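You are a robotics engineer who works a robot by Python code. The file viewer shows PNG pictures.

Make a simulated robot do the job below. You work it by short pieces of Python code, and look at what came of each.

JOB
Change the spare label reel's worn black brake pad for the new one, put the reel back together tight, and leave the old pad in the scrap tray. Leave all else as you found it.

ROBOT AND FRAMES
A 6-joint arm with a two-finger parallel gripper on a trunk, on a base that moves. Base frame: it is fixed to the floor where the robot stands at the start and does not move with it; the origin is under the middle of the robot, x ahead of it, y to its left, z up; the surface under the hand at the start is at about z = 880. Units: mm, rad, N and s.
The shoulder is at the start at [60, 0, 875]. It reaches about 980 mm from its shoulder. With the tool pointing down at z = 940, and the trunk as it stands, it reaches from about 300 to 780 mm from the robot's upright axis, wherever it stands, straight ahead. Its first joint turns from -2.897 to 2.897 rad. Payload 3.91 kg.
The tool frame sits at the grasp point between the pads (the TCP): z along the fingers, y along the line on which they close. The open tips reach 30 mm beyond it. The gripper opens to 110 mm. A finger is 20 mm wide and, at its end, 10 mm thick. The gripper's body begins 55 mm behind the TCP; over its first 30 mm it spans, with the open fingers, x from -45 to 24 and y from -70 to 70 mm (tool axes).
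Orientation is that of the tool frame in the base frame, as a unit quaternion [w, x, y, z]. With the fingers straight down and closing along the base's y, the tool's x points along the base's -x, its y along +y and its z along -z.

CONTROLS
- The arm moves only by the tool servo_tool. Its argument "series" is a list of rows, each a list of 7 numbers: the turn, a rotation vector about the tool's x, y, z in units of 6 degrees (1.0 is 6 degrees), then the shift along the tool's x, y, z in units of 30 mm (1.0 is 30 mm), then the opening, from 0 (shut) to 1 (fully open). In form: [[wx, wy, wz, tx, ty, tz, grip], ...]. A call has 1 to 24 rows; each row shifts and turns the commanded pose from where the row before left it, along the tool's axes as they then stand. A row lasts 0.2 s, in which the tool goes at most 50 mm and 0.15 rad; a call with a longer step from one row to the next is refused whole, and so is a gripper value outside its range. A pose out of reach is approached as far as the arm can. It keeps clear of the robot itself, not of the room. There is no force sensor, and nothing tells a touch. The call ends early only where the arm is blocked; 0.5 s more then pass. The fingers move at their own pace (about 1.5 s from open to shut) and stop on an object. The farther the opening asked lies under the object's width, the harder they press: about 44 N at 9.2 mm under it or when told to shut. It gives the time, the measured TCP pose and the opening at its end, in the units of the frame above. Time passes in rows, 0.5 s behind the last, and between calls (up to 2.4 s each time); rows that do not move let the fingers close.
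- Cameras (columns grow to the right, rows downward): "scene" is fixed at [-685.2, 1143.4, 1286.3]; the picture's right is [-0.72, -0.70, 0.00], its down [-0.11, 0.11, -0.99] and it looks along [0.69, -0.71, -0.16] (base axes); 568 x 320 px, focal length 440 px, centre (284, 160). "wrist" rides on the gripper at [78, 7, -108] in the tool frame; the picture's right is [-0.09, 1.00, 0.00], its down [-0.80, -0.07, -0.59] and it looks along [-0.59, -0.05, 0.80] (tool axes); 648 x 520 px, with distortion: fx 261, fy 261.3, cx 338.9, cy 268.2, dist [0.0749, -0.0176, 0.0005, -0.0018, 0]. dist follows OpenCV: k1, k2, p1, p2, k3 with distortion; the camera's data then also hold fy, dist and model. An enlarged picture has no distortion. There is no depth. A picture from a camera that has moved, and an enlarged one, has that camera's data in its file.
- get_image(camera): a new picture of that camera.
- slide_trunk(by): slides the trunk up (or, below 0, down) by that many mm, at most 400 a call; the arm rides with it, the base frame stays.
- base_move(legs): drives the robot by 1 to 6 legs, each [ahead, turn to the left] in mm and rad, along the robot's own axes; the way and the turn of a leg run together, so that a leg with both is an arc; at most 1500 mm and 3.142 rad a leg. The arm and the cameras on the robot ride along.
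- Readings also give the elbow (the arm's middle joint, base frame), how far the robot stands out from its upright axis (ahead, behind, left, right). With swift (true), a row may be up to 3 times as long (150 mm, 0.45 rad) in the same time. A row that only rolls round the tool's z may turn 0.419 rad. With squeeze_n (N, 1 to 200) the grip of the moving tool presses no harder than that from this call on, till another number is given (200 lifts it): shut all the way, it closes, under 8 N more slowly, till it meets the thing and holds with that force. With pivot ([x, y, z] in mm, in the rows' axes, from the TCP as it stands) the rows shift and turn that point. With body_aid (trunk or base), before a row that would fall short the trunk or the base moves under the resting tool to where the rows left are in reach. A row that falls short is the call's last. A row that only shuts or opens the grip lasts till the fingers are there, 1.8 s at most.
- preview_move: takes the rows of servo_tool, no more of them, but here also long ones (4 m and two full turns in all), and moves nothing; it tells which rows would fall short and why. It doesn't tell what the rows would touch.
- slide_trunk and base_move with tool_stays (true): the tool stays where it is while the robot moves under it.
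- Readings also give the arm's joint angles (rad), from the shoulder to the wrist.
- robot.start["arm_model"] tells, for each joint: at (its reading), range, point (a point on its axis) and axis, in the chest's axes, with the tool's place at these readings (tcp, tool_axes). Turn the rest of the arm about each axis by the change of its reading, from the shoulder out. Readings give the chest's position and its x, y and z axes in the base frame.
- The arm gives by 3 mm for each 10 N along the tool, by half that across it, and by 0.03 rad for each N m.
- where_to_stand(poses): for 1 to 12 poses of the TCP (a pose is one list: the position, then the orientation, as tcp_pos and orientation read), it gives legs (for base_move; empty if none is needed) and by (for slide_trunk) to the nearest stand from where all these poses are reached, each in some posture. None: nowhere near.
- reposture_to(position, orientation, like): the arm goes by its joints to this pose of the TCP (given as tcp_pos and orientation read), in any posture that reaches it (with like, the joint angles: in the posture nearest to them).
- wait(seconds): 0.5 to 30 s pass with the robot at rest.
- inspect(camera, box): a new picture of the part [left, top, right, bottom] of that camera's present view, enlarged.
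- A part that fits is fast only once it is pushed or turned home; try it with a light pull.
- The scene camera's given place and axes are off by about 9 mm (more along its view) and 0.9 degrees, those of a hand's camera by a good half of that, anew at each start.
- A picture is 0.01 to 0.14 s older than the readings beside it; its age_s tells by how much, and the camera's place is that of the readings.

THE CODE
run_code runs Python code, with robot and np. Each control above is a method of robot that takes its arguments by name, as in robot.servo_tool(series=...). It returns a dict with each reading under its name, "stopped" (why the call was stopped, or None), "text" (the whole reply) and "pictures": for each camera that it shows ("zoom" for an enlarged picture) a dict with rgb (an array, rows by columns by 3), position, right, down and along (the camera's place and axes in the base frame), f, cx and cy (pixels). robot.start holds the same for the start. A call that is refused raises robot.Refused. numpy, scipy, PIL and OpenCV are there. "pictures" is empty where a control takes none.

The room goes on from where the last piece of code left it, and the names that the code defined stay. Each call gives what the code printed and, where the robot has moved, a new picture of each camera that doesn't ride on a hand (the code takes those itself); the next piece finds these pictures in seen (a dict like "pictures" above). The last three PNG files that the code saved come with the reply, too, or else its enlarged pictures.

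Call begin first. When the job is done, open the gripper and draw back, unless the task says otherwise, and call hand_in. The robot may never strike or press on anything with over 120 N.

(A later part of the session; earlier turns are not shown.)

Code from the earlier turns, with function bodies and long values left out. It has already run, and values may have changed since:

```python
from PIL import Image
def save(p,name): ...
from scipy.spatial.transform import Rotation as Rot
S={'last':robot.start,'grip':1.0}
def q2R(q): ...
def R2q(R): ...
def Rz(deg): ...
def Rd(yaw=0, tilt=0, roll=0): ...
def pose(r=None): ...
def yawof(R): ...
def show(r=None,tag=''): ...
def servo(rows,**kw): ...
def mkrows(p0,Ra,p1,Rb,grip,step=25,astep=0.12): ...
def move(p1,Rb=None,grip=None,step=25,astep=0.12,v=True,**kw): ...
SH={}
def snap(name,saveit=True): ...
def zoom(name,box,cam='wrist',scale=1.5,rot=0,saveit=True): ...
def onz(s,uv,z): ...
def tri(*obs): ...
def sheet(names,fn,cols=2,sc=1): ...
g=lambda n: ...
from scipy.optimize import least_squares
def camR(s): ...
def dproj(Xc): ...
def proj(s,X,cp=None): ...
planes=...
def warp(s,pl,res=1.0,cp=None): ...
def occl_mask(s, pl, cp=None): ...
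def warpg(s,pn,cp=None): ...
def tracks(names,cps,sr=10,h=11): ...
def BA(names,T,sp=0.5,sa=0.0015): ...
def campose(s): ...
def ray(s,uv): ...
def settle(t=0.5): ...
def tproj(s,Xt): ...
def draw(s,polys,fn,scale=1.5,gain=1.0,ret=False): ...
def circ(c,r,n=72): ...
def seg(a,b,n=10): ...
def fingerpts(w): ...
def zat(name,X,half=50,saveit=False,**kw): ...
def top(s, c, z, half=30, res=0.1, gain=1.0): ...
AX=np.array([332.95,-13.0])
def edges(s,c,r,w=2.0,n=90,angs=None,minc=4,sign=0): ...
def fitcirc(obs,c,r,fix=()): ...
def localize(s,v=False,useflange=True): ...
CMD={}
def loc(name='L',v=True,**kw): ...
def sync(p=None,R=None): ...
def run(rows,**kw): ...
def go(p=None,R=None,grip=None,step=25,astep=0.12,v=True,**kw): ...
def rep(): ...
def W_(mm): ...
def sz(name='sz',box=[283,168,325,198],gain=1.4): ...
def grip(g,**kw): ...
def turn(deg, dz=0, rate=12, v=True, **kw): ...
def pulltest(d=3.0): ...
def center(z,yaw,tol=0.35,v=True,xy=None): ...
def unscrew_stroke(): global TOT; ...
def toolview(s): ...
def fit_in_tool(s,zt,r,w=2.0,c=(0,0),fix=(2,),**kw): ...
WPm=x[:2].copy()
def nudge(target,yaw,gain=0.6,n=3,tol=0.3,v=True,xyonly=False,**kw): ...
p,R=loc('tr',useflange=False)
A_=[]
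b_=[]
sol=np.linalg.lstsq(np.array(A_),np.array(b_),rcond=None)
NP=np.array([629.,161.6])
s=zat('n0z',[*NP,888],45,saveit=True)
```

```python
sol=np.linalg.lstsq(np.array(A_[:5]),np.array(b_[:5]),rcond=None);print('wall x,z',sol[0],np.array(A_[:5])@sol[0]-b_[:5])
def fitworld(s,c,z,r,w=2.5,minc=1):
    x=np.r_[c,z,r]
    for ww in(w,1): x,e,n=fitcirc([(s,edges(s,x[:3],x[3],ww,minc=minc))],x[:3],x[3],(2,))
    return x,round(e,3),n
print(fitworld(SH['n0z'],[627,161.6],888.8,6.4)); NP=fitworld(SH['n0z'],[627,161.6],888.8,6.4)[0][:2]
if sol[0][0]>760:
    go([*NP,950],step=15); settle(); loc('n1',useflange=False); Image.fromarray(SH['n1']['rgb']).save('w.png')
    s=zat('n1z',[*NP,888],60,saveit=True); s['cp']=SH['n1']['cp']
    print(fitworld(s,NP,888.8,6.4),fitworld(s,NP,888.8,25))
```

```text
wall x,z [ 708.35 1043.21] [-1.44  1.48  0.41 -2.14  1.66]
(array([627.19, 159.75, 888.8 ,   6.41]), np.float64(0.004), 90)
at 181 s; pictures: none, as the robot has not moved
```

```python
print('table back edge',onz(SH['n0'],[(290,296),(400,287),(500,280)],880))
A2=A_[:5].copy();b2=b_[:5].copy()
for n,uv in [('n0',(10,489)),('c12',(20,400)),('c1',(20,495))][:1]:
    o,d=ray(SH[n],uv);d=d[0];nn=np.array([d[2],-d[0]]);nn/=np.linalg.norm(nn);A2.append(nn);b2.append(nn@o[[0,2]])
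sol=np.linalg.lstsq(np.array(A2),np.array(b2),rcond=None);print('wall x,z',sol[0],np.array(A2)@sol[0]-b2)
rows=mkrows(CMD['p'],CMD['R'],[*NP,911],Rd(0),W_(75),step=40)
print(robot.preview_move(series=[[float(v) for v in r] for r in rows])['text'])
sz('sz0',[180,90,290,215],1.3)
```

```text
table back edge [[691.4   93.88 880.  ]
 [689.95 227.85 880.  ]
 [689.78 340.96 880.  ]]
wall x,z [ 703.74 1046.09] [-0.8   0.72 -0.5  -3.38  1.51  2.43]
every row is in reach
at 181 s; pictures: scene, sz0.png
```

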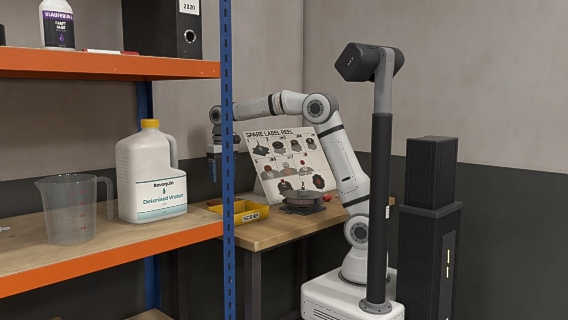

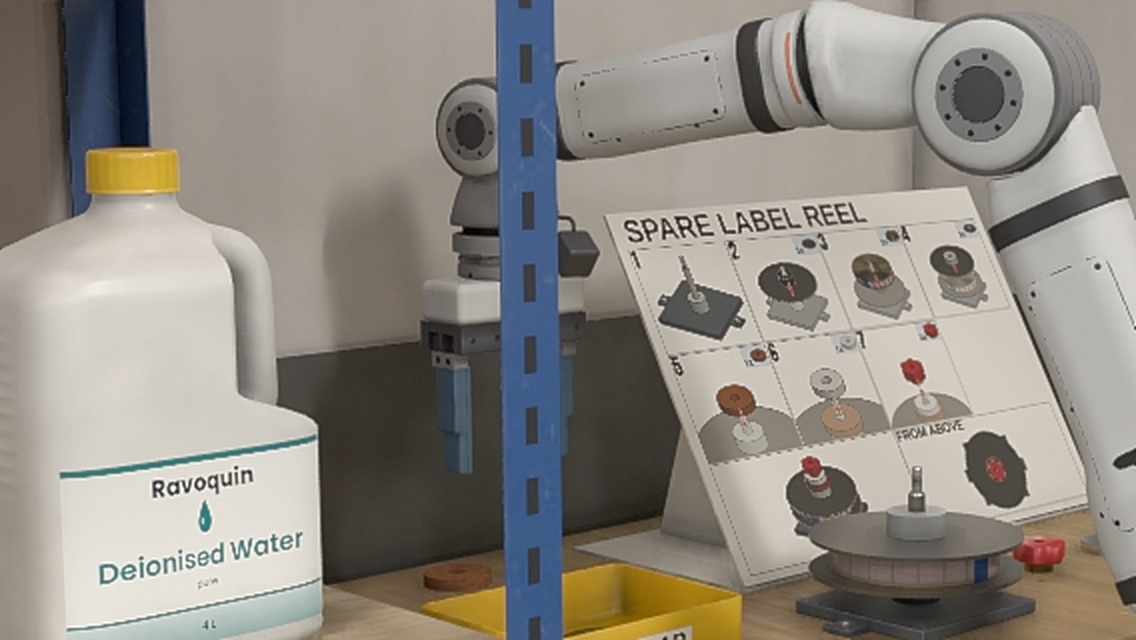

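```python
go([*NP,1000],step=15); go([*NP,945],step=15); settle(); loc('n1',useflange=False); Image.fromarray(SH['n1']['rgb']).save('w.png')
s=zat('n1z',[*NP,888],60,saveit=True); s['cp']=SH['n1']['cp']
print(fitworld(s,NP,888.8,6.4),fitworld(s,NP,888.8,25)); print(S['last']['stands out'])
# height from the known radius
x=np.r_[NP,888.8,24.93]
E=edges(s,fitworld(s,NP,888.8,25)[0][:3],25,0.7,minc=0.6); print(fitcirc([(s,E)],x[:3],x[3],(3,)))
sz('sz0',[180,90,290,215],1.3)
```

```text
t 182.8 p [ 626.   161.4 1000.1] yaw 0.1 err [-1.19  1.65  0.1 ] aerr(mrad) [-2. -0.  2.] w 74.7 
t 184.1 p [628.2 159.9 944.2] yaw 0.1 err [ 1.01  0.15 -0.8 ] aerr(mrad) [-4. -0.  2.] w 74.7 
  loc [627.71 159.66 944.9 ] yaw 0.13 z [0.0005, -0.0034, -1.0] n 3 0 corr [-0.71 -0.12  0.11  0.15  0.56  0.09]
(array([626.94, 159.44, 888.8 ,   6.41]), np.float64(0.003), 90) (array([626.93, 159.44, 888.8 ,  24.92]), np.float64(0.044), 87)
[676.0, 260.0, 263.0, 263.0]
(array([626.95, 159.44, 888.74,  24.93]), np.float64(0.02738280800834403), 89)
at 185 s; pictures: scene, w.png, n1z.png, sz0.png
```

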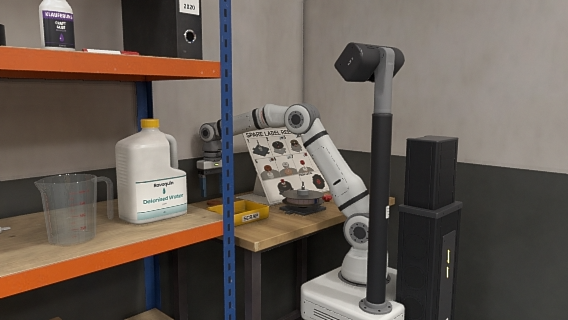

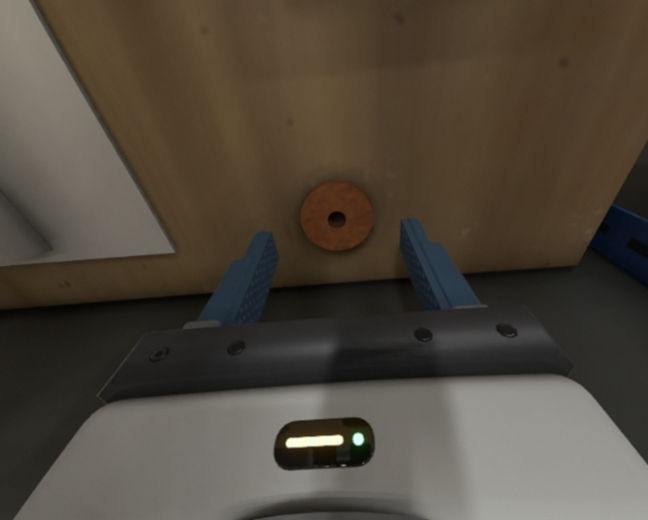

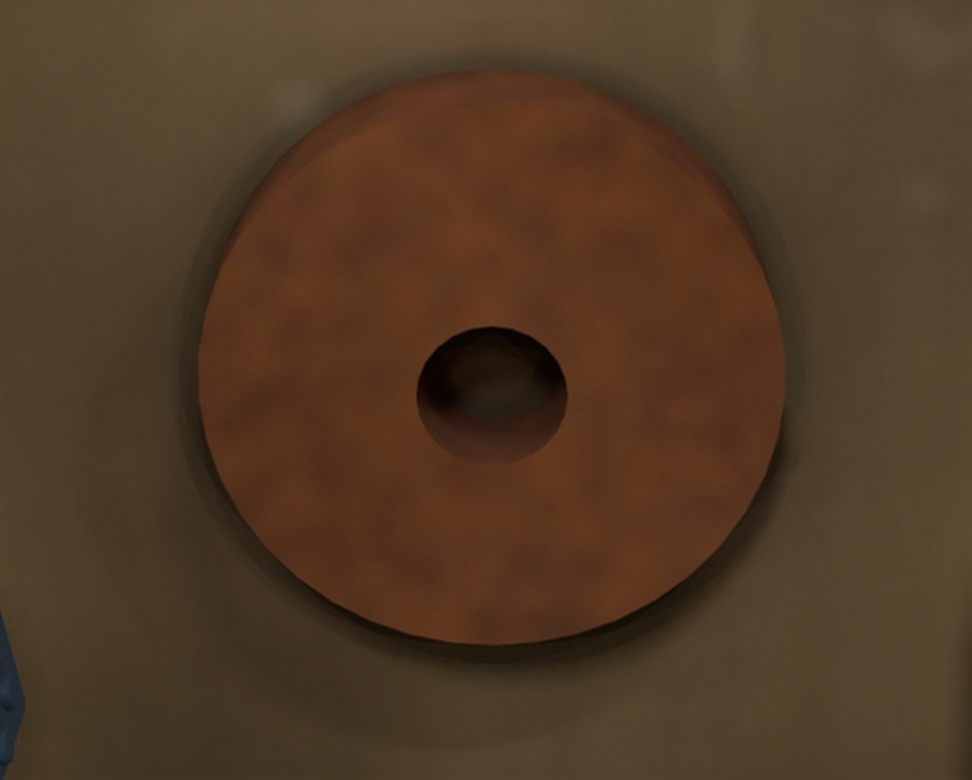

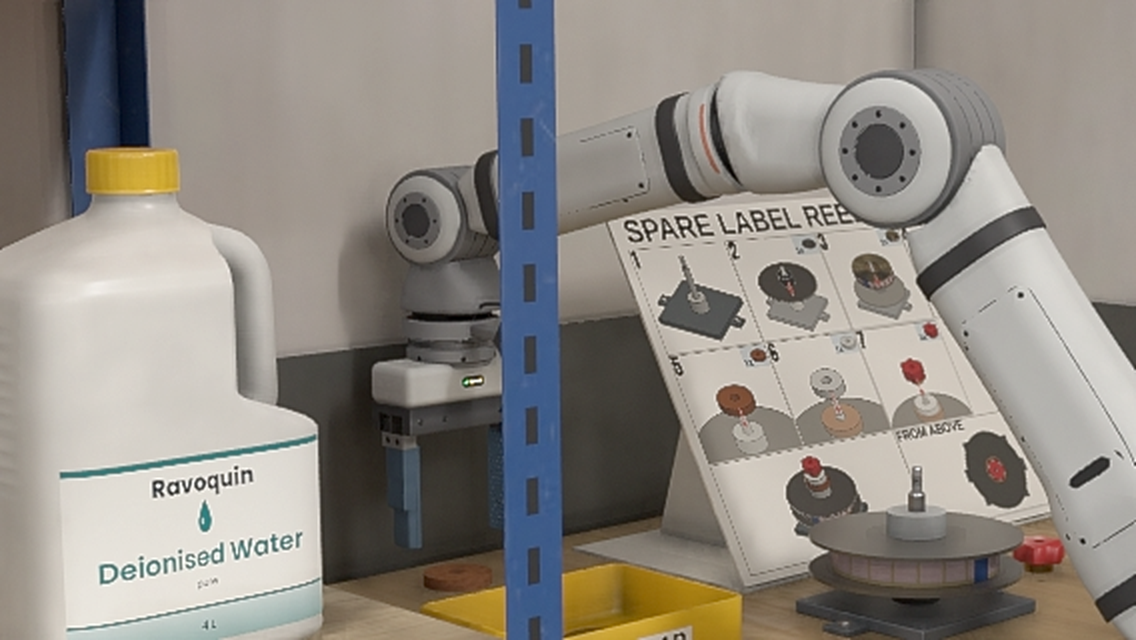

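```python
def part_in_tool(name,zt,rout,rin=6.41,c=(0,0),half=70,saveit=False):
    p,R=pose(); s=zat(name,p+R@np.array([c[0],c[1],zt]),half,saveit=saveit); t=toolview(s)
    x=np.r_[c,zt,rin]
    for ww in(2.5,1): x,e,n=fitcirc([(t,edges(t,x[:3],x[3],ww,minc=0.8))],x[:3],x[3],(2,))
    xin=x.copy()
    # outer top edge on the far side and flanks (no side wall there)
    x=np.r_[xin[:3],rout*xin[3]/rin]
    E=edges(t,x[:3],x[3],0.8,angs=np.arange(100,261,3),minc=0.6); Ein=edges(t,xin[:3],xin[3],0.5,minc=0.8)
    def f(v):
        return np.r_[np.linalg.norm(onz(t,E,v[2])[:,:2]-v[:2],axis=1)-rout,np.linalg.norm(onz(t,Ein,v[2])[:,:2]-v[:2],axis=1)-v[3]]
    R_=least_squares(f,np.r_[xin[:3],rin],loss='cauchy',f_scale=0.1)
    print('  part in tool: hole@zt',xin,'joint fit',R_.x,round(np.median(np.abs(R_.fun)),3),len(E),len(Ein))
    return R_.x
CMD['p']=CMD['p']+(SH['n1']['P']-CMD['p'])*0.8
NP=np.array([626.94,159.44])
go([*NP,917],grip=W_(66),step=8); settle(); x=part_in_tool('n2z',28.2,24.93)
R=CMD['R']; d=R@np.array([x[0],x[1],x[2]-22.5]); print(d)
go(CMD['p']+d*[0.7,0.7,1],step=2); x=part_in_tool('n2z',22.5,24.93,saveit=True)
```

```text
t 185.8 p [626.3 159.9 917. ] yaw 0.1 err [-0.64  0.46  0.  ] aerr(mrad) [-4. -0.  2.] w 65.9 
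  part in tool: hole@zt [-1.57 -0.18 28.2   6.39] joint fit [-1.97 -0.2  28.85  6.42] 0.013 54 90
[ 1.97 -0.2  -6.35]
t 187.4 p [626.9 161.6 911.8] yaw 0.1 err [-1.42  2.3   1.15] aerr(mrad) [-4. -2.  2.] w 65.9 
  part in tool: hole@zt [-0.02 -1.05 22.5   6.38] joint fit [-0.53 -1.09 23.32  6.42] 0.011 54 86
at 187 s; pictures: scene, n2z.png
```

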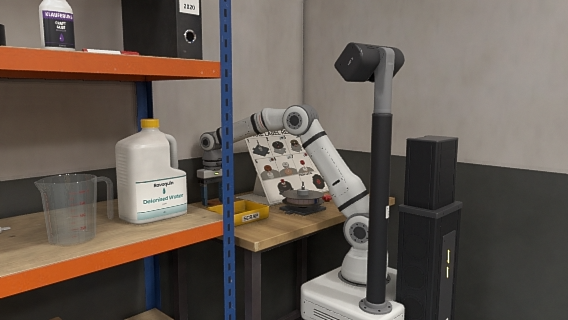

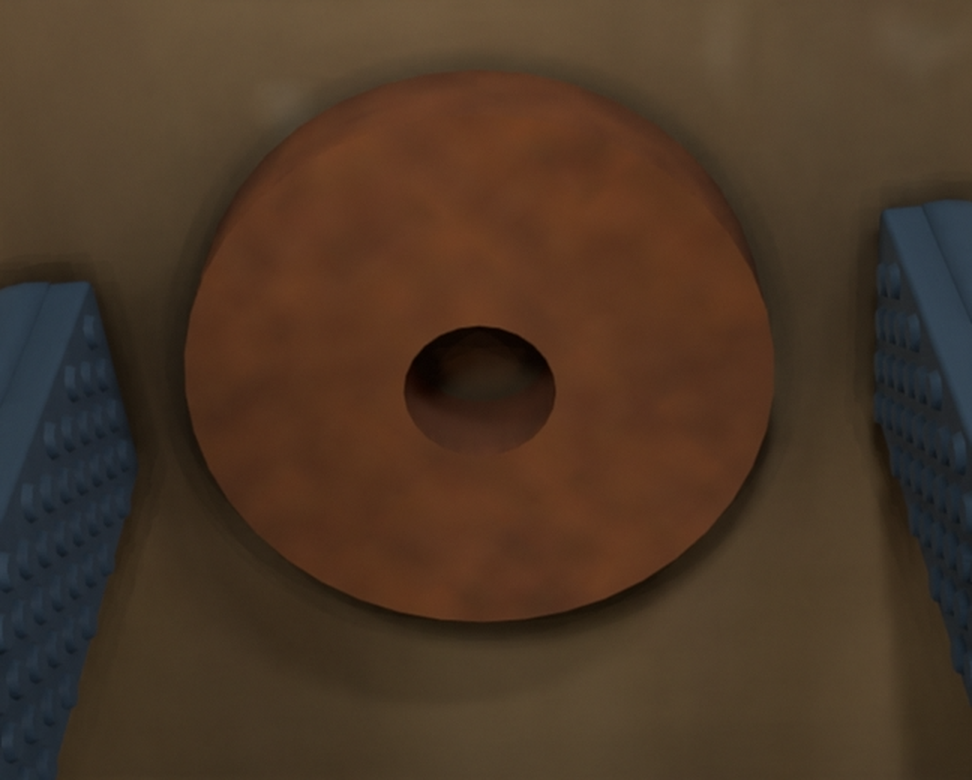

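```python
go(CMD['p']+[0.2,-0.7,-0.8],v=False); part_in_tool('n2z',22.5,24.93)
grip(W_(54)); grip(W_(38)); part_in_tool('n3z',22.5,24.93)
go(CMD['p']+[0,0,15],step=5); go([615,159,1000],step=15); xN=part_in_tool('n3z',22.5,24.93,saveit=True)
go([420,120,1050]); go([*AX,1050],Rd(-45)); settle(); loc(); xN=part_in_tool('n3z',22.5,24.93,saveit=True); sz('sz',[283,162,325,198])
```

```text
part in tool: hole@zt [-0.7   0.31 22.5   6.44] joint fit [-0.38  0.36 21.98  6.42] 0.014 54 88
t 189.0 p [626.5 159.5 909.6] yaw 0.1 err [-2.02  0.9  -0.25] aerr(mrad) [-2. -0.  2.] w 53.9 
t 190.3 p [627.7 160.1 911.3] yaw 0.1 err [-0.82  1.5   1.45] aerr(mrad) [-2. -0.  2.] w 48.5 
  part in tool: hole@zt [-0.24  0.   22.5   6.43] joint fit [-0.24  0.02 22.48  6.44] 0.013 54 90
t 191.3 p [627.6 160.6 925.8] yaw 0.1 err [-0.92  2.    0.95] aerr(mrad) [-2. -0.  2.] w 48.5 
t 192.9 p [ 614.5  161.3 1001.9] yaw 0.1 err [-0.5  2.3  1.9] aerr(mrad) [-2. -0.  2.] w 48.5 
  part in tool: hole@zt [-0.21  0.01 22.5   6.45] joint fit [-0.1   0.02 22.3   6.44] 0.012 53 88
t 195.2 p [ 418.5  122.7 1050.2] yaw 0.1 err [-1.5  2.7  0.2] aerr(mrad) [-2. -0.  2.] w 48.5 
t 197.1 p [ 329.5  -11.8 1049.8] yaw -45.3 err [-3.45  1.2  -0.2 ] aerr(mrad) [ 2.  6. -5.] w 48.5 
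  loc [ 329.99  -11.43 1050.48] yaw -45.21 z [-0.0043, 0.002, -1.0] n 5 64 corr [ 0.3  -0.48  0.39  0.36 -0.81  0.42]
  part in tool: hole@zt [-0.2   0.   22.5   6.44] joint fit [-0.25  0.   22.58  6.45] 0.006 54 90
at 198 s; pictures: scene, n3z.png, sz.png
```

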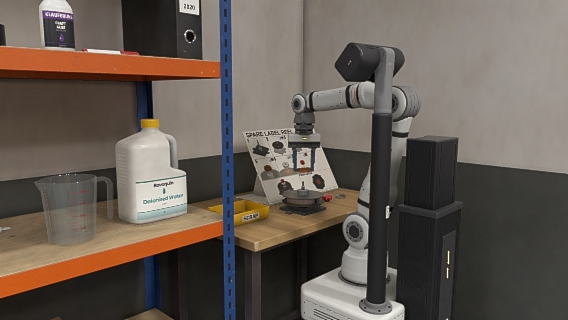

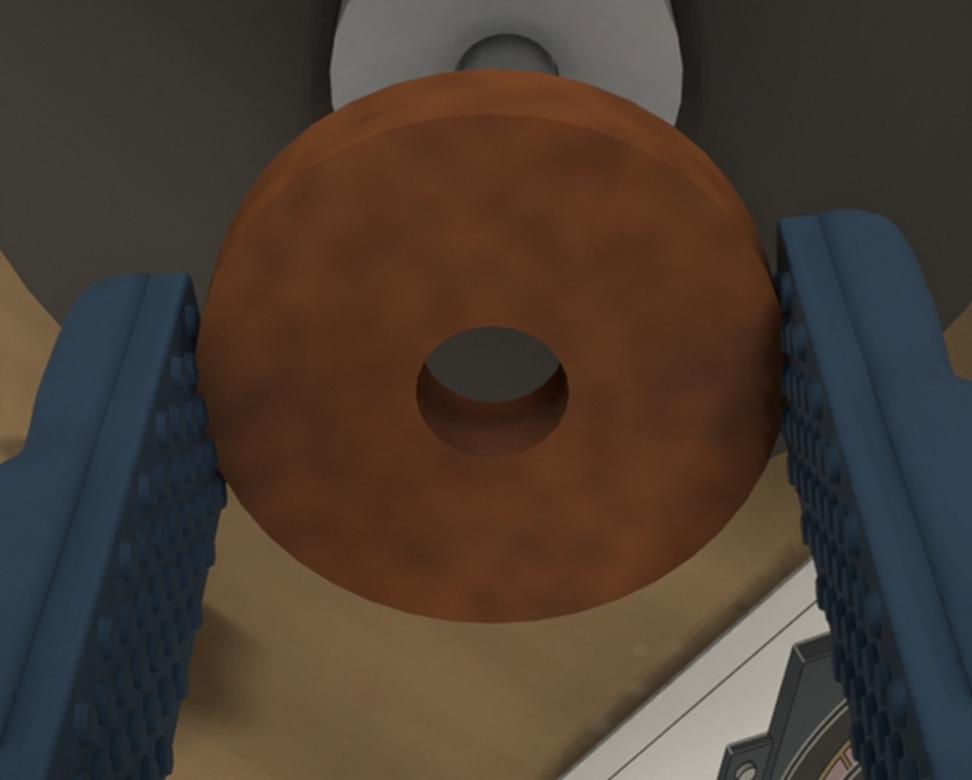

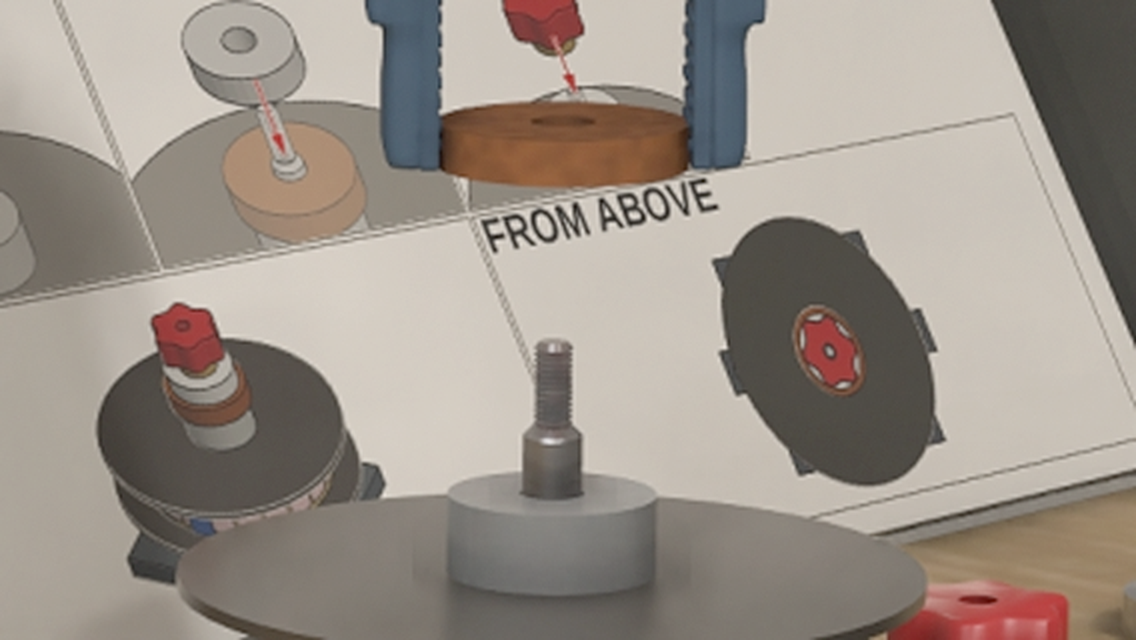

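```python
TX=np.array([333.2,-13.0])
p,R=loc(); CMD['p']=CMD['p']+0.85*(p-CMD['p']); CMD['R']=Rot.from_rotvec(0.5*Rot.from_matrix(R@CMD['R'].T).as_rotvec()).as_matrix()@CMD['R']
go([*TX,1022],Rd(-45),step=8); nudge([*TX,1020],-45,xyonly=True,gain=0.7); loc(); sz('sz0')
p=SH['L']['P']
if np.abs(p[:2]-TX).max()<1.0:
    go([*TX,1001],step=4); nudge([*TX,1001],-45,xyonly=True,gain=0.7); loc(); sz(); part_in_tool('n4z',22.5,24.93,saveit=True)
```

```text
loc [ 330.    -11.41 1050.48] yaw -45.21 z [-0.0046, 0.0021, -1.0] n 5 63 corr [ 0.34 -0.47  0.4   0.47 -0.58  0.42]
t 198.9 p [ 332.5  -13.2 1022. ] yaw -45.2 err [-0.7 -0.2 -0. ] aerr(mrad) [ 3. -8. -3.] w 48.5 
   err [ 0.82 -0.13  2.18] [ 2.6 -7.5 -3.2]
   err [ 0.82 -0.52  2.01] [ 2.8 -7.6 -3.1]
   err [-0.05  0.41  1.77] [ 0.9 -8.4 -3.1]
  loc [ 333.06  -12.42 1021.73] yaw -45.18 z [0.0077, 0.0019, -1.0] n 5 70 corr [ 0.61 -0.4  -0.01 -0.24  0.25 -0.31]
t 201.5 p [332.3 -12.3 999.7] yaw -45.2 err [-0.9  0.7 -1.3] aerr(mrad) [ 3. -8. -3.] w 48.5 
   err [-1.05  0.42 -0.12] [ 3.  -7.5 -1.8]
   err [ 0.33  0.65 -0.27] [ 2.  -7.1 -2.9]
   err [-0.36  0.   -0.26] [ 2.4 -7.  -2.7]
  loc [ 333.39  -12.24 1000.47] yaw -45.18 z [0.0076, 0.0015, -1.0] n 4 61 corr [ 0.65 -1.08  0.17 -0.21 -0.5   0.66]
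  part in tool: hole@zt [-0.21 -0.   22.5   6.43] joint fit [-0.21  0.01 22.49  6.44] 0.015 54 79
at 203 s; pictures: scene, sz0.png, sz.png, n4z.png
```

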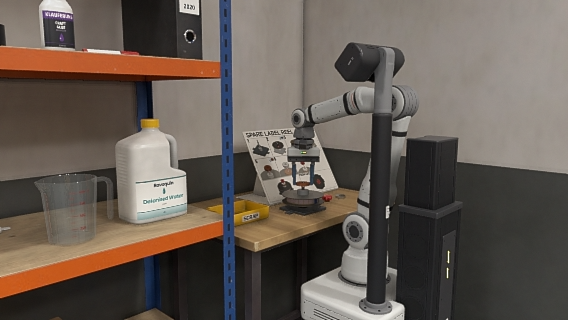

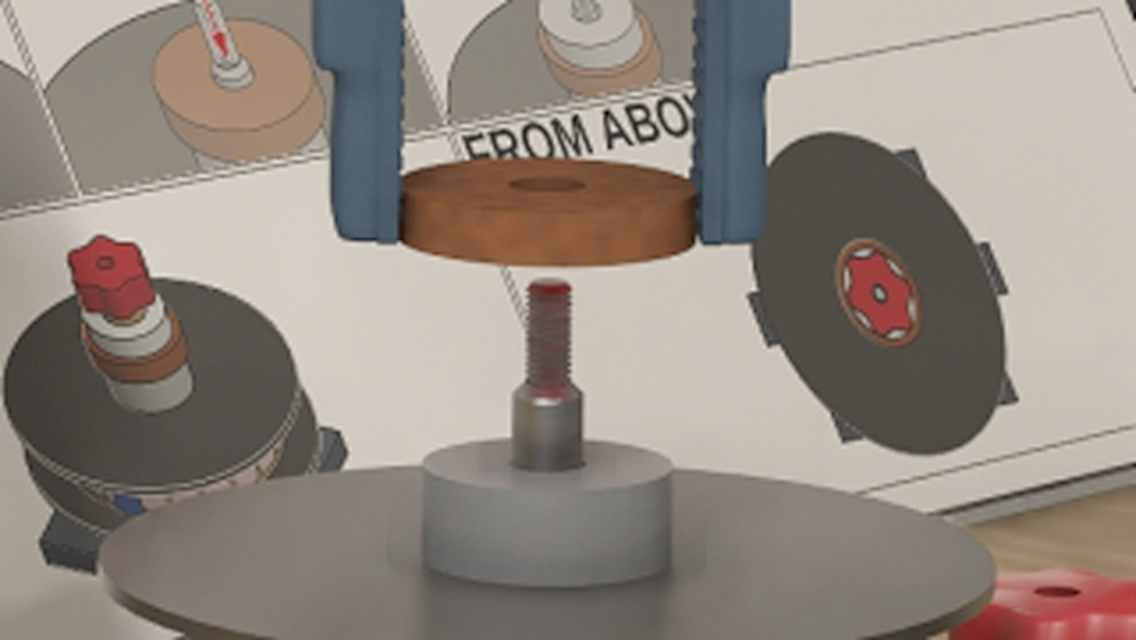

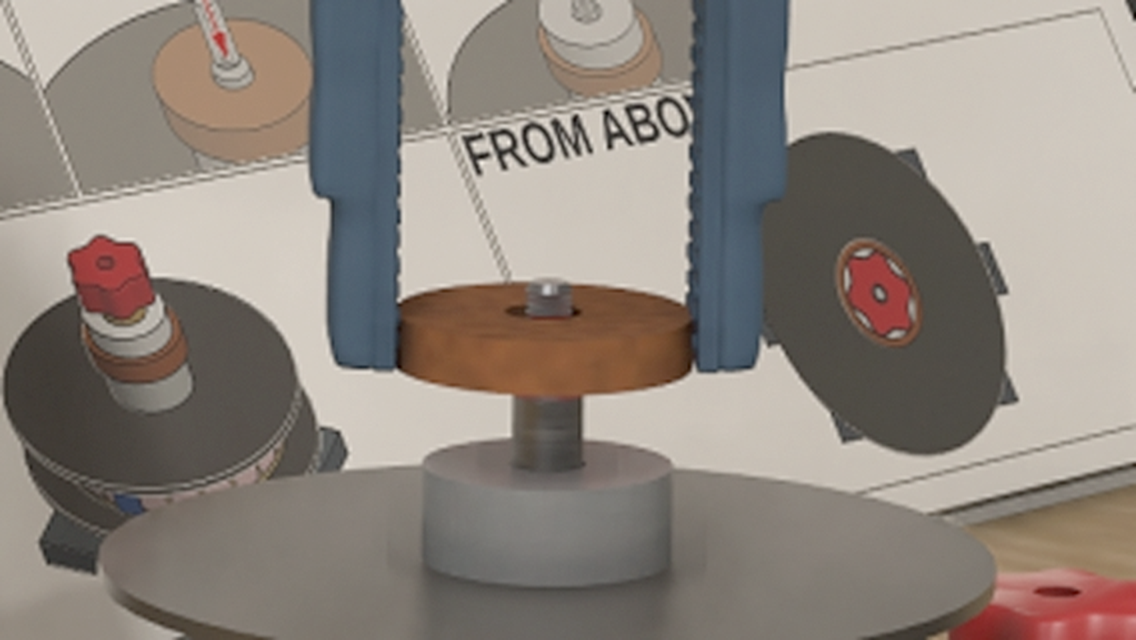

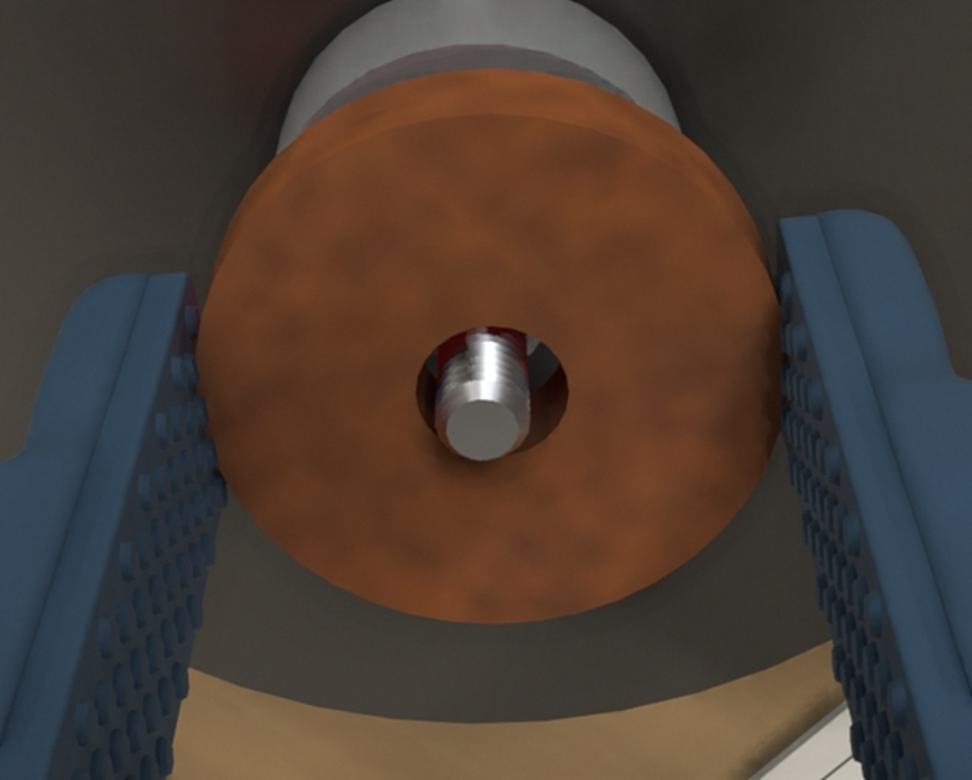

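```python
CMD['R']=Rot.from_rotvec([0.001,-0.0035,0]).as_matrix()@CMD['R']
go(CMD['p']+[-0.3,-0.45,-2],Rd(-45),step=2,v=False); loc()
for z in (993,988,984.5):
    p=SH['L']['P']; e=np.clip(TX-p[:2],-0.8,0.8)*0.5
    r=go(CMD['p']+[e[0],e[1],z-p[2]],step=2,v=False); p,R=loc()
    if p[2]>z+2: print('held up'); break
sz(); part_in_tool('n4z',22.5,24.93,saveit=True)
```

```text
loc [333.34 -13.13 998.93] yaw -45.12 z [-0.003, 0.0014, -1.0] n 4 60 corr [-0.06 -0.18  0.25  0.47 -0.29  0.09]
  loc [333.43 -13.29 992.36] yaw -45.12 z [-0.0043, 0.0022, -1.0] n 4 61 corr [ 0.27 -0.22 -0.08  0.46 -0.18 -0.19]
  loc [332.93 -13.39 988.45] yaw -45.20 z [-0.0043, 0.0021, -1.0] n 4 60 corr [-0.11 -1.42 -0.5   0.39 -0.35 -0.43]
  loc [333.09 -13.31 985.35] yaw -45.18 z [-0.0048, 0.0014, -1.0] n 4 61 corr [-0.28 -0.93  0.8  -0.05 -0.53  0.53]
  part in tool: hole@zt [-0.9   0.26 22.5   6.06] joint fit [-3.15  0.08 26.2   6.21] 0.026 21 78
at 207 s; pictures: scene, sz.png, n4z.png
```

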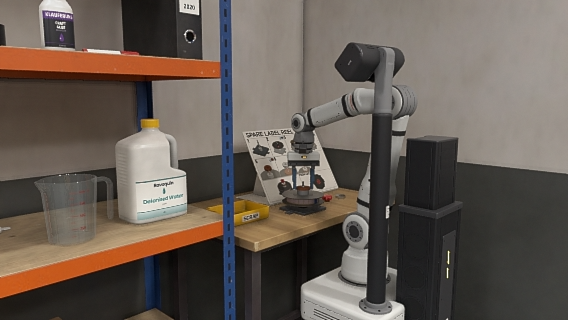

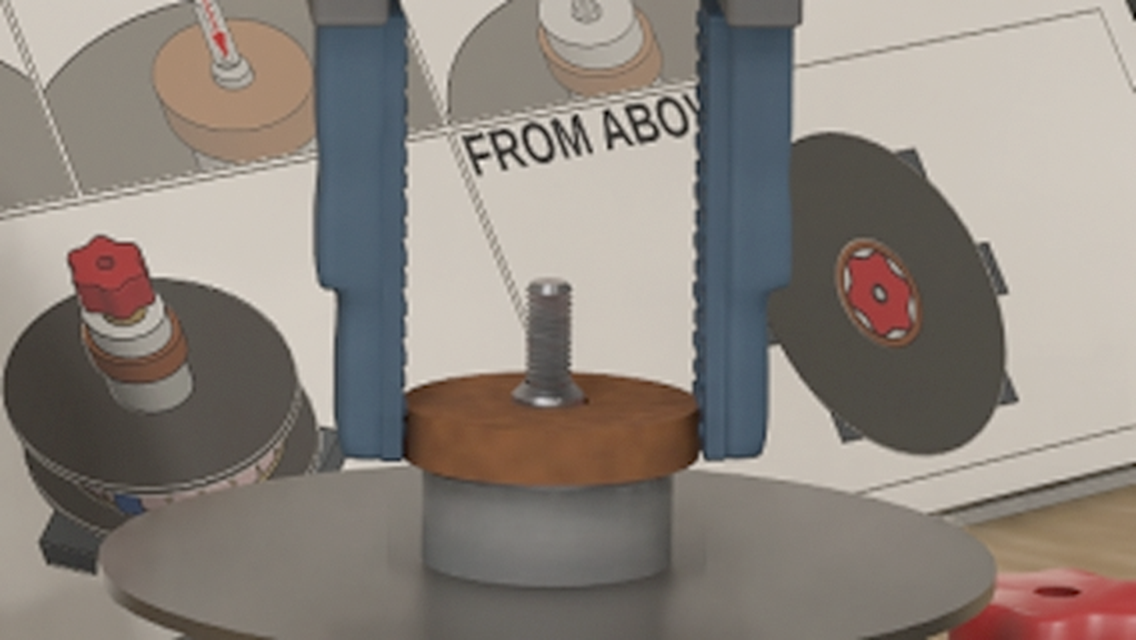

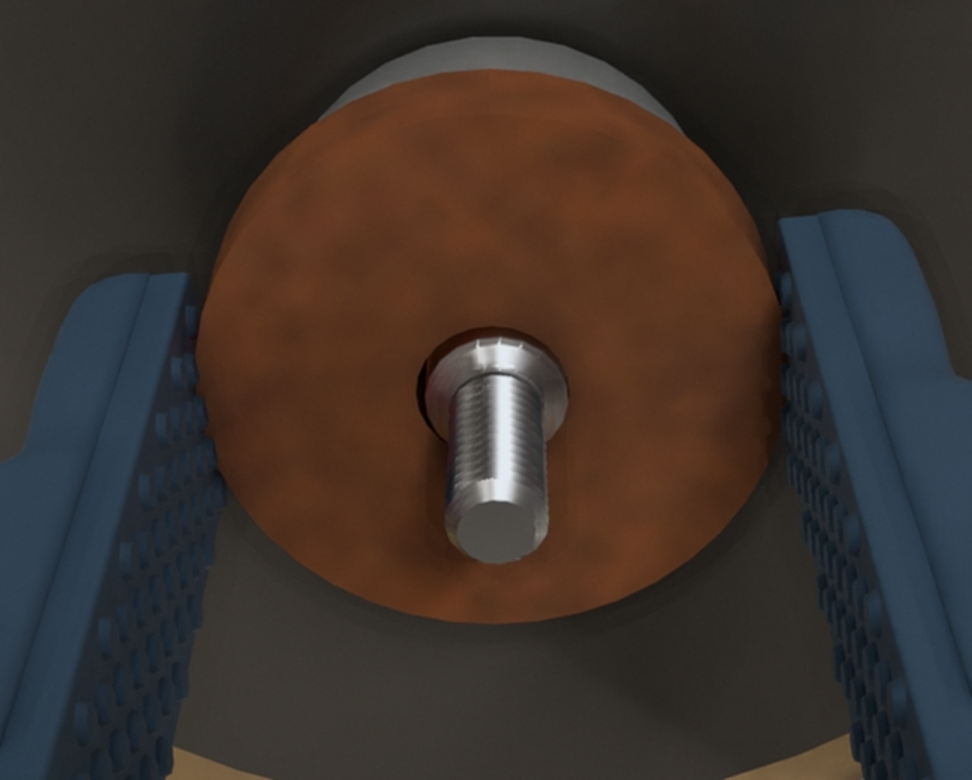

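```python
go(CMD['p']+[0.1,0.15,-2.6],step=1.5,v=False); loc()
grip(W_(66)); loc(); go(CMD['p']+[0,0,60],step=12); sz()
p,R=loc(); CMD['p']=CMD['p']+0.8*(p-CMD['p'])
go([*WPm,1045],Rd(0),grip=W_(60)); go([*WPm,940],step=20); go([*WPm,917],step=8); settle()
x=part_in_tool('w3z',28.2,20.95,saveit=True)
```

```text
loc [333.18 -13.29 983.64] yaw -45.16 z [-0.003, 0.0006, -1.0] n 4 57 corr [ 0.17 -0.62  0.5   0.26 -0.3   0.25]
t 208.4 p [333.  -13.2 981.4] yaw -45.2 err [ 0.05 -0.31 -0.76] aerr(mrad) [-1.  3. -3.] w 65.5 
  loc [333.15 -13.34 982.4 ] yaw -45.17 z [-0.0024, 0.0009, -1.0] n 4 56 corr [ 0.13 -0.2   0.92  0.48 -0.56  0.15]
t 209.9 p [ 333.2  -11.6 1041.8] yaw -45.1 err [ 0.25  1.29 -0.36] aerr(mrad) [-1.  3. -2.] w 65.5 
  loc [ 333.1   -12.82 1042.13] yaw -45.16 z [-0.0025, 0.0003, -1.0] n 5 78 corr [-0.1  -0.25 -0.28  0.15  0.6  -0.47]
t 212.4 p [ 350.9 -259.  1044.1] yaw -0.1 err [-0.02  0.62 -0.9 ] aerr(mrad) [ 4. -2. -2.] w 60.0 
t 214.0 p [ 349.3 -260.5  938.6] yaw -0.2 err [-1.62 -0.88 -1.4 ] aerr(mrad) [ 4. -2. -4.] w 60.0 
t 215.1 p [ 351.2 -259.2  915.6] yaw -0.2 err [ 0.28  0.42 -1.4 ] aerr(mrad) [ 4. -2. -4.] w 60.0 
  part in tool: hole@zt [-0.5   0.22 28.2   5.95] joint fit [-5.69 -0.2  36.74  6.22] 0.23 29 16
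at 216 s; pictures: scene, sz.png, w3z.png
```

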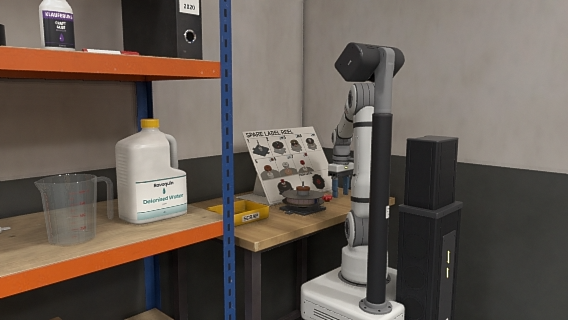

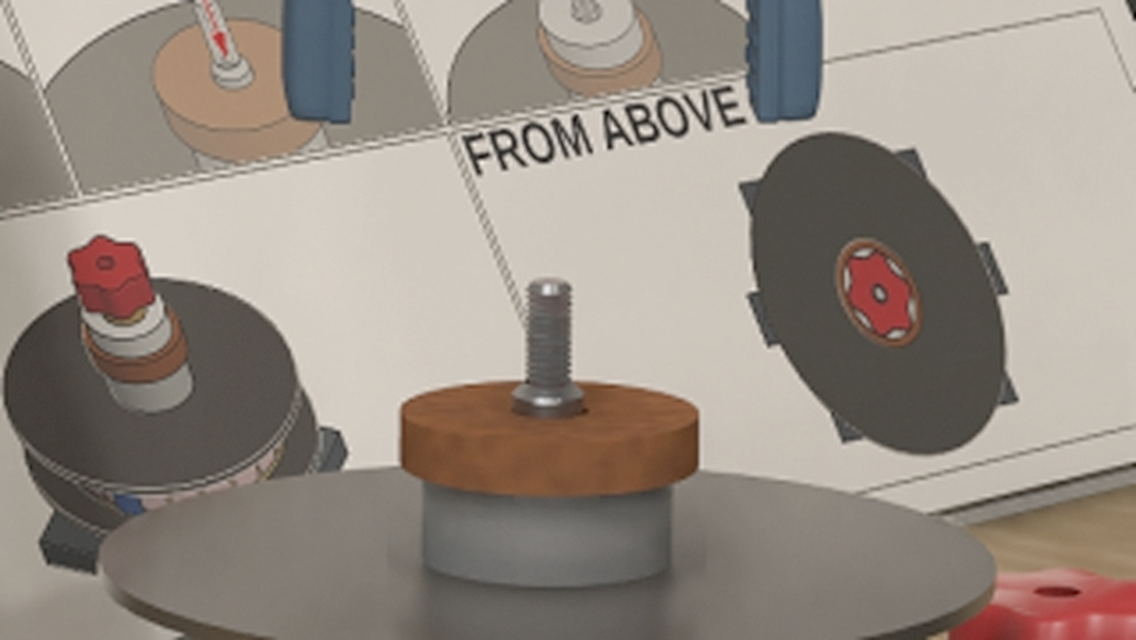

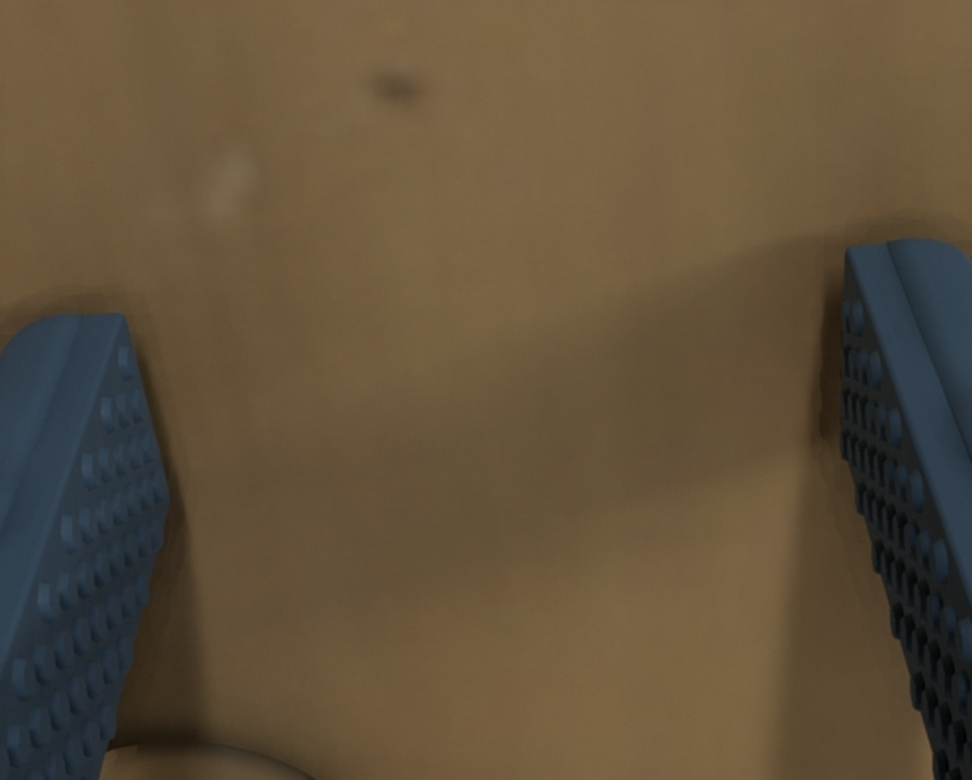

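```python
snap('w4a'); sz('sz0',[312,175,366,205])
go(CMD['p']+[0,0,70],step=12); settle(); loc('w4',useflange=False); Image.fromarray(SH['w4']['rgb']).save('w.png')
```

```text
t 217.2 p [ 349.  -257.9  985.4] yaw -0.2 err [-1.92  1.72 -1.6 ] aerr(mrad) [ 4. -2. -4.] w 60.0 
  loc [ 349.5  -258.05  986.5 ] yaw -0.24 z [0.0014, 0.0038, -1.0] n 8 0 corr [ 0.26  0.37  0.41 -0.09  0.53 -0.59]
at 218 s; pictures: scene, w4a.png, sz0.png, w.png
```

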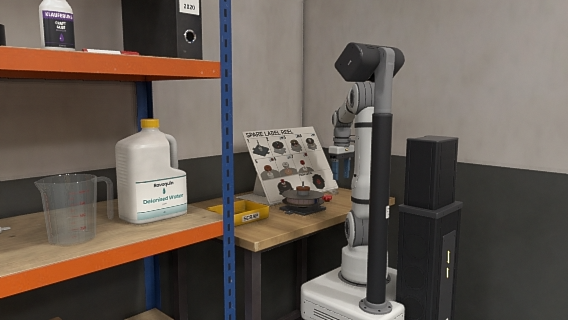

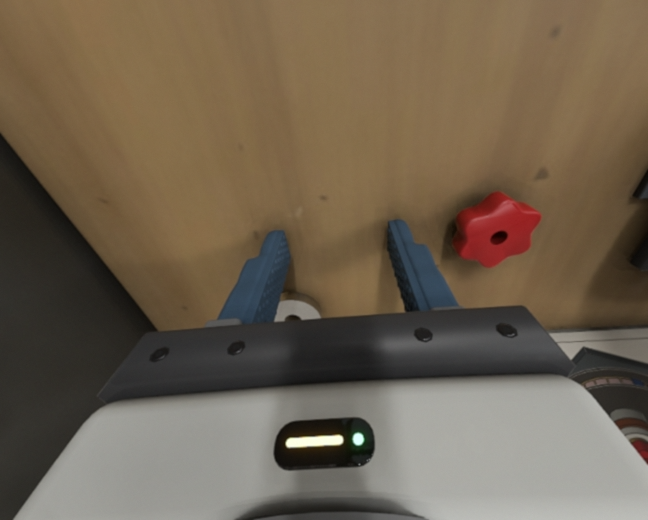

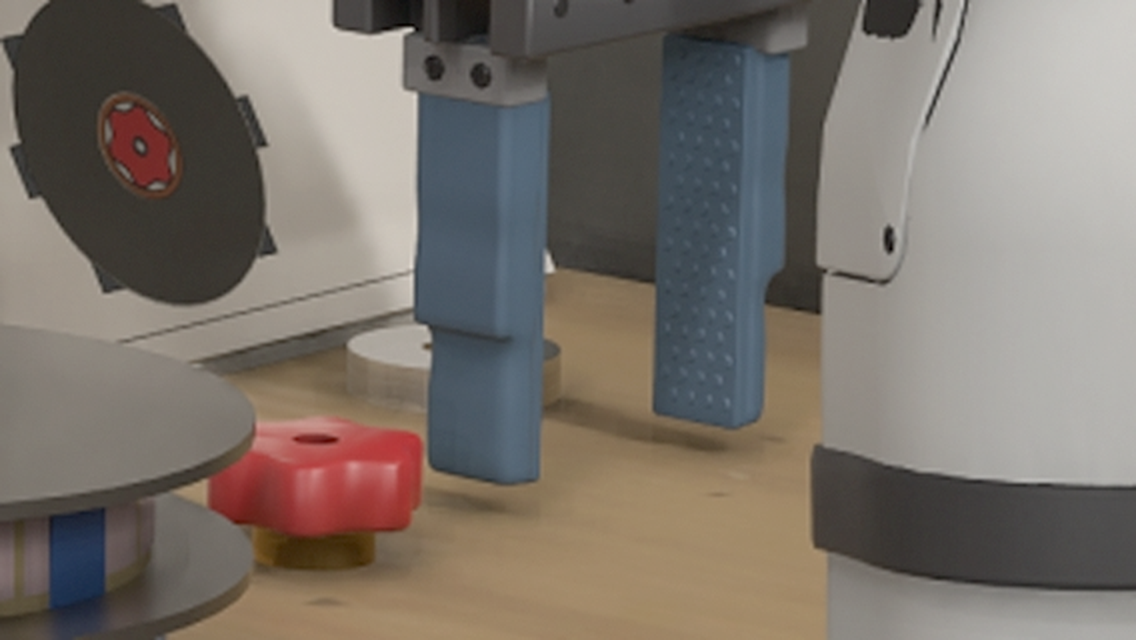

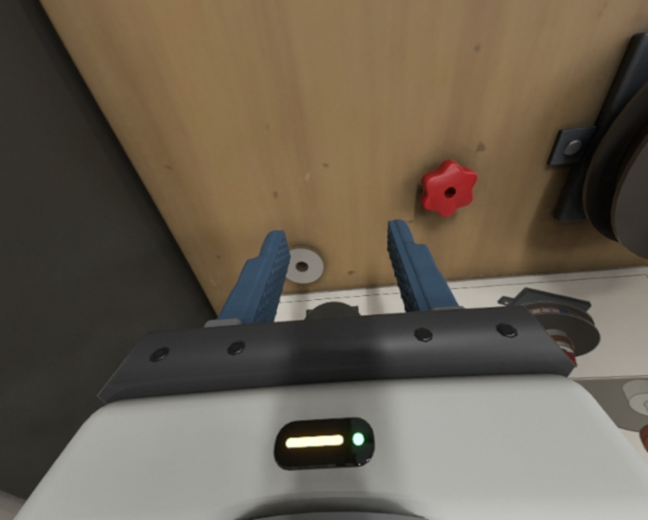

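```python
s=SH['w4']
W2=onz(s,(302,267),888.8)[0]; print('washer',W2,'knob',onz(s,(450,192),902),'table edge',onz(s,[(45,5),(130,160),(215,305)],880))
print('card foot',onz(s,[(285,296),(400,287),(600,270)],888), 'card plane origin',planes['card'][0])
print('earlier',onz(SH['w4a'],(293,319),888.8))
go([375,-285,1000]); settle(2.0); loc('w5',useflange=False); Image.fromarray(SH['w5']['rgb']).save('w.png')
s=zat('w5z',W2,45,saveit=True); s['cp']=SH['w5']['cp']; xw=fitworld(s,W2[:2],888.8,6.4); print(xw)
settle(3.0); s=zat('w5z',W2,45,saveit=True); s['cp']=SH['w5']['cp']; print(fitworld(s,W2[:2],888.8,6.4))
```

```text
washer [ 415.42 -298.89  888.8 ] knob [[ 349.46 -172.11  902.  ]] table edge [[ 228.17 -407.77  880.  ]
 [ 309.66 -409.48  880.  ]
 [ 462.81 -405.95  880.  ]]
card foot [[ 451.62 -323.9   888.  ]
 [ 452.49 -202.36  888.  ]
 [ 450.59  -14.62  888.  ]] card plane origin [456.06  37.48 888.98]
earlier [[ 412.52 -298.85  888.8 ]]
t 218.6 p [ 374.2 -283.6  998.7] yaw -0.2 err [-0.8  1.4 -1.3] aerr(mrad) [ 4. -2. -4.] w 60.0 
  loc [ 374.74 -284.64  998.69] yaw -0.26 z [0.0019, 0.0036, -1.0] n 16 0 corr [ 0.49  0.33  0.56 -0.05  0.12 -0.69]
(array([ 415.18, -298.96,  888.8 ,    6.4 ]), np.float64(0.002), 90)
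(array([ 415.18, -298.96,  888.8 ,    6.4 ]), np.float64(0.003), 90)
at 224 s; pictures: scene, w.png, w5z.png
```

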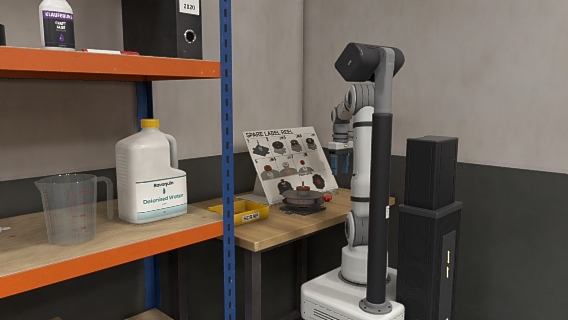

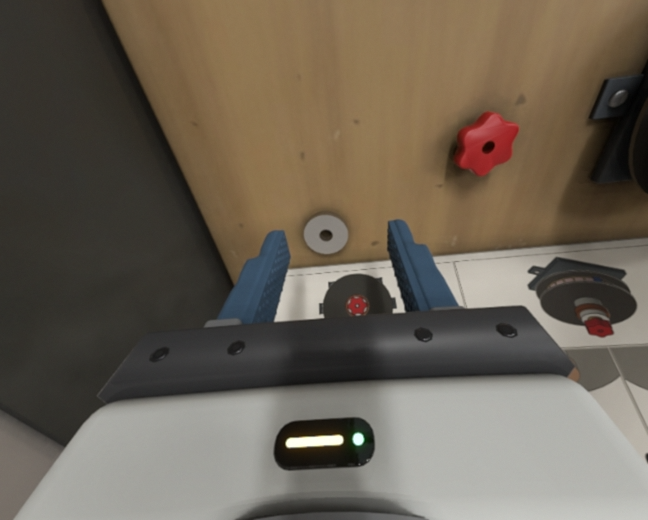

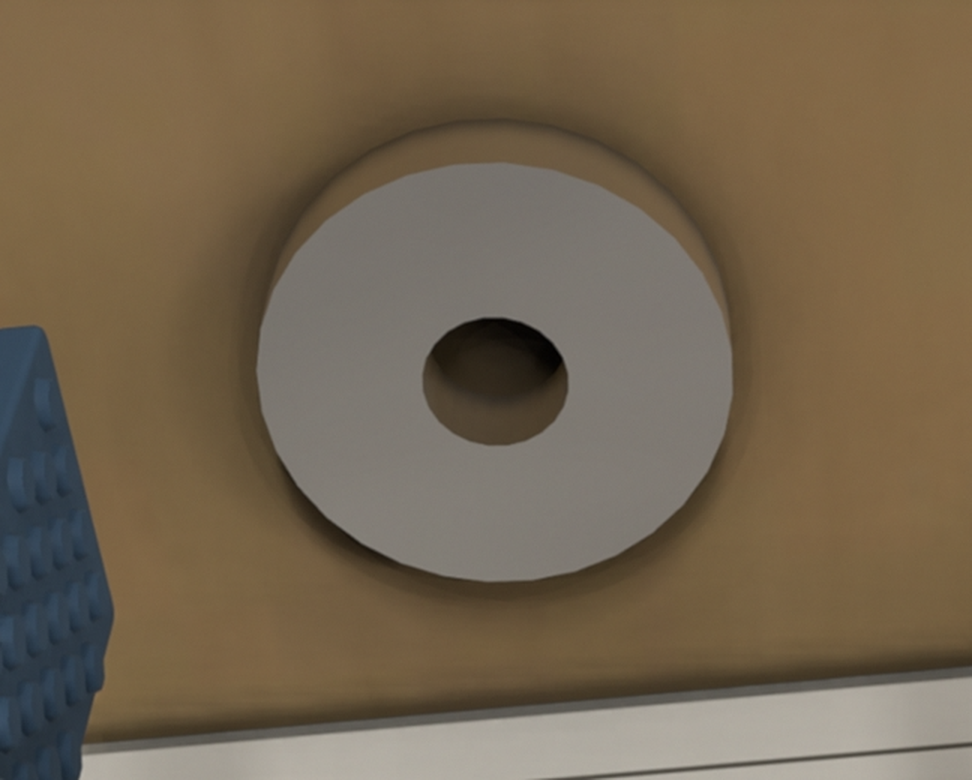

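```python
W2=xw[0][:2]
CMD['p']=CMD['p']+0.8*(SH['w5']['P']-CMD['p'])
go([*W2,950],step=15); settle(); x=part_in_tool('w3z',61.2,20.95,half=55)
if np.abs(x[:2]).max()<5:
    go([*W2,917],step=8); settle(); x=part_in_tool('w3z',28.2,20.95)
    if np.abs(x[:2]).max()<4 and abs(x[2]-28.2)<3:
        d=CMD['R']@np.array([x[0],x[1],x[2]-22.4]); go(CMD['p']+d*[0.6,0.6,1],step=2); x=part_in_tool('w3z',22.5,20.95,saveit=True)
sz('sz0',[312,175,366,205])
```

```text
t 225.1 p [ 415.6 -299.4  951.1] yaw -0.2 err [ 0.42 -0.44  1.1 ] aerr(mrad) [ 4. -2. -4.] w 60.0 
  part in tool: hole@zt [ 1.25  0.4  61.2   6.38] joint fit [ 0.69  0.34 62.41  6.43] 0.008 54 90
t 227.1 p [ 415.2 -299.   919.4] yaw -0.2 err [ 0.02 -0.04  2.4 ] aerr(mrad) [ 4. -2. -4.] w 60.0 
  part in tool: hole@zt [ 1.39 -0.37 28.2   6.3 ] joint fit [-0.1  -0.54 30.78  6.42] 0.012 54 90
t 229.0 p [ 415.5 -299.9  910.1] yaw -0.2 err [ 0.26 -0.61  1.48] aerr(mrad) [ 4. -2. -4.] w 59.9 
  part in tool: hole@zt [-0.62  0.07 22.5   6.44] joint fit [-0.42  0.08 22.16  6.42] 0.008 54 90
at 229 s; pictures: scene, w3z.png, sz0.png
```

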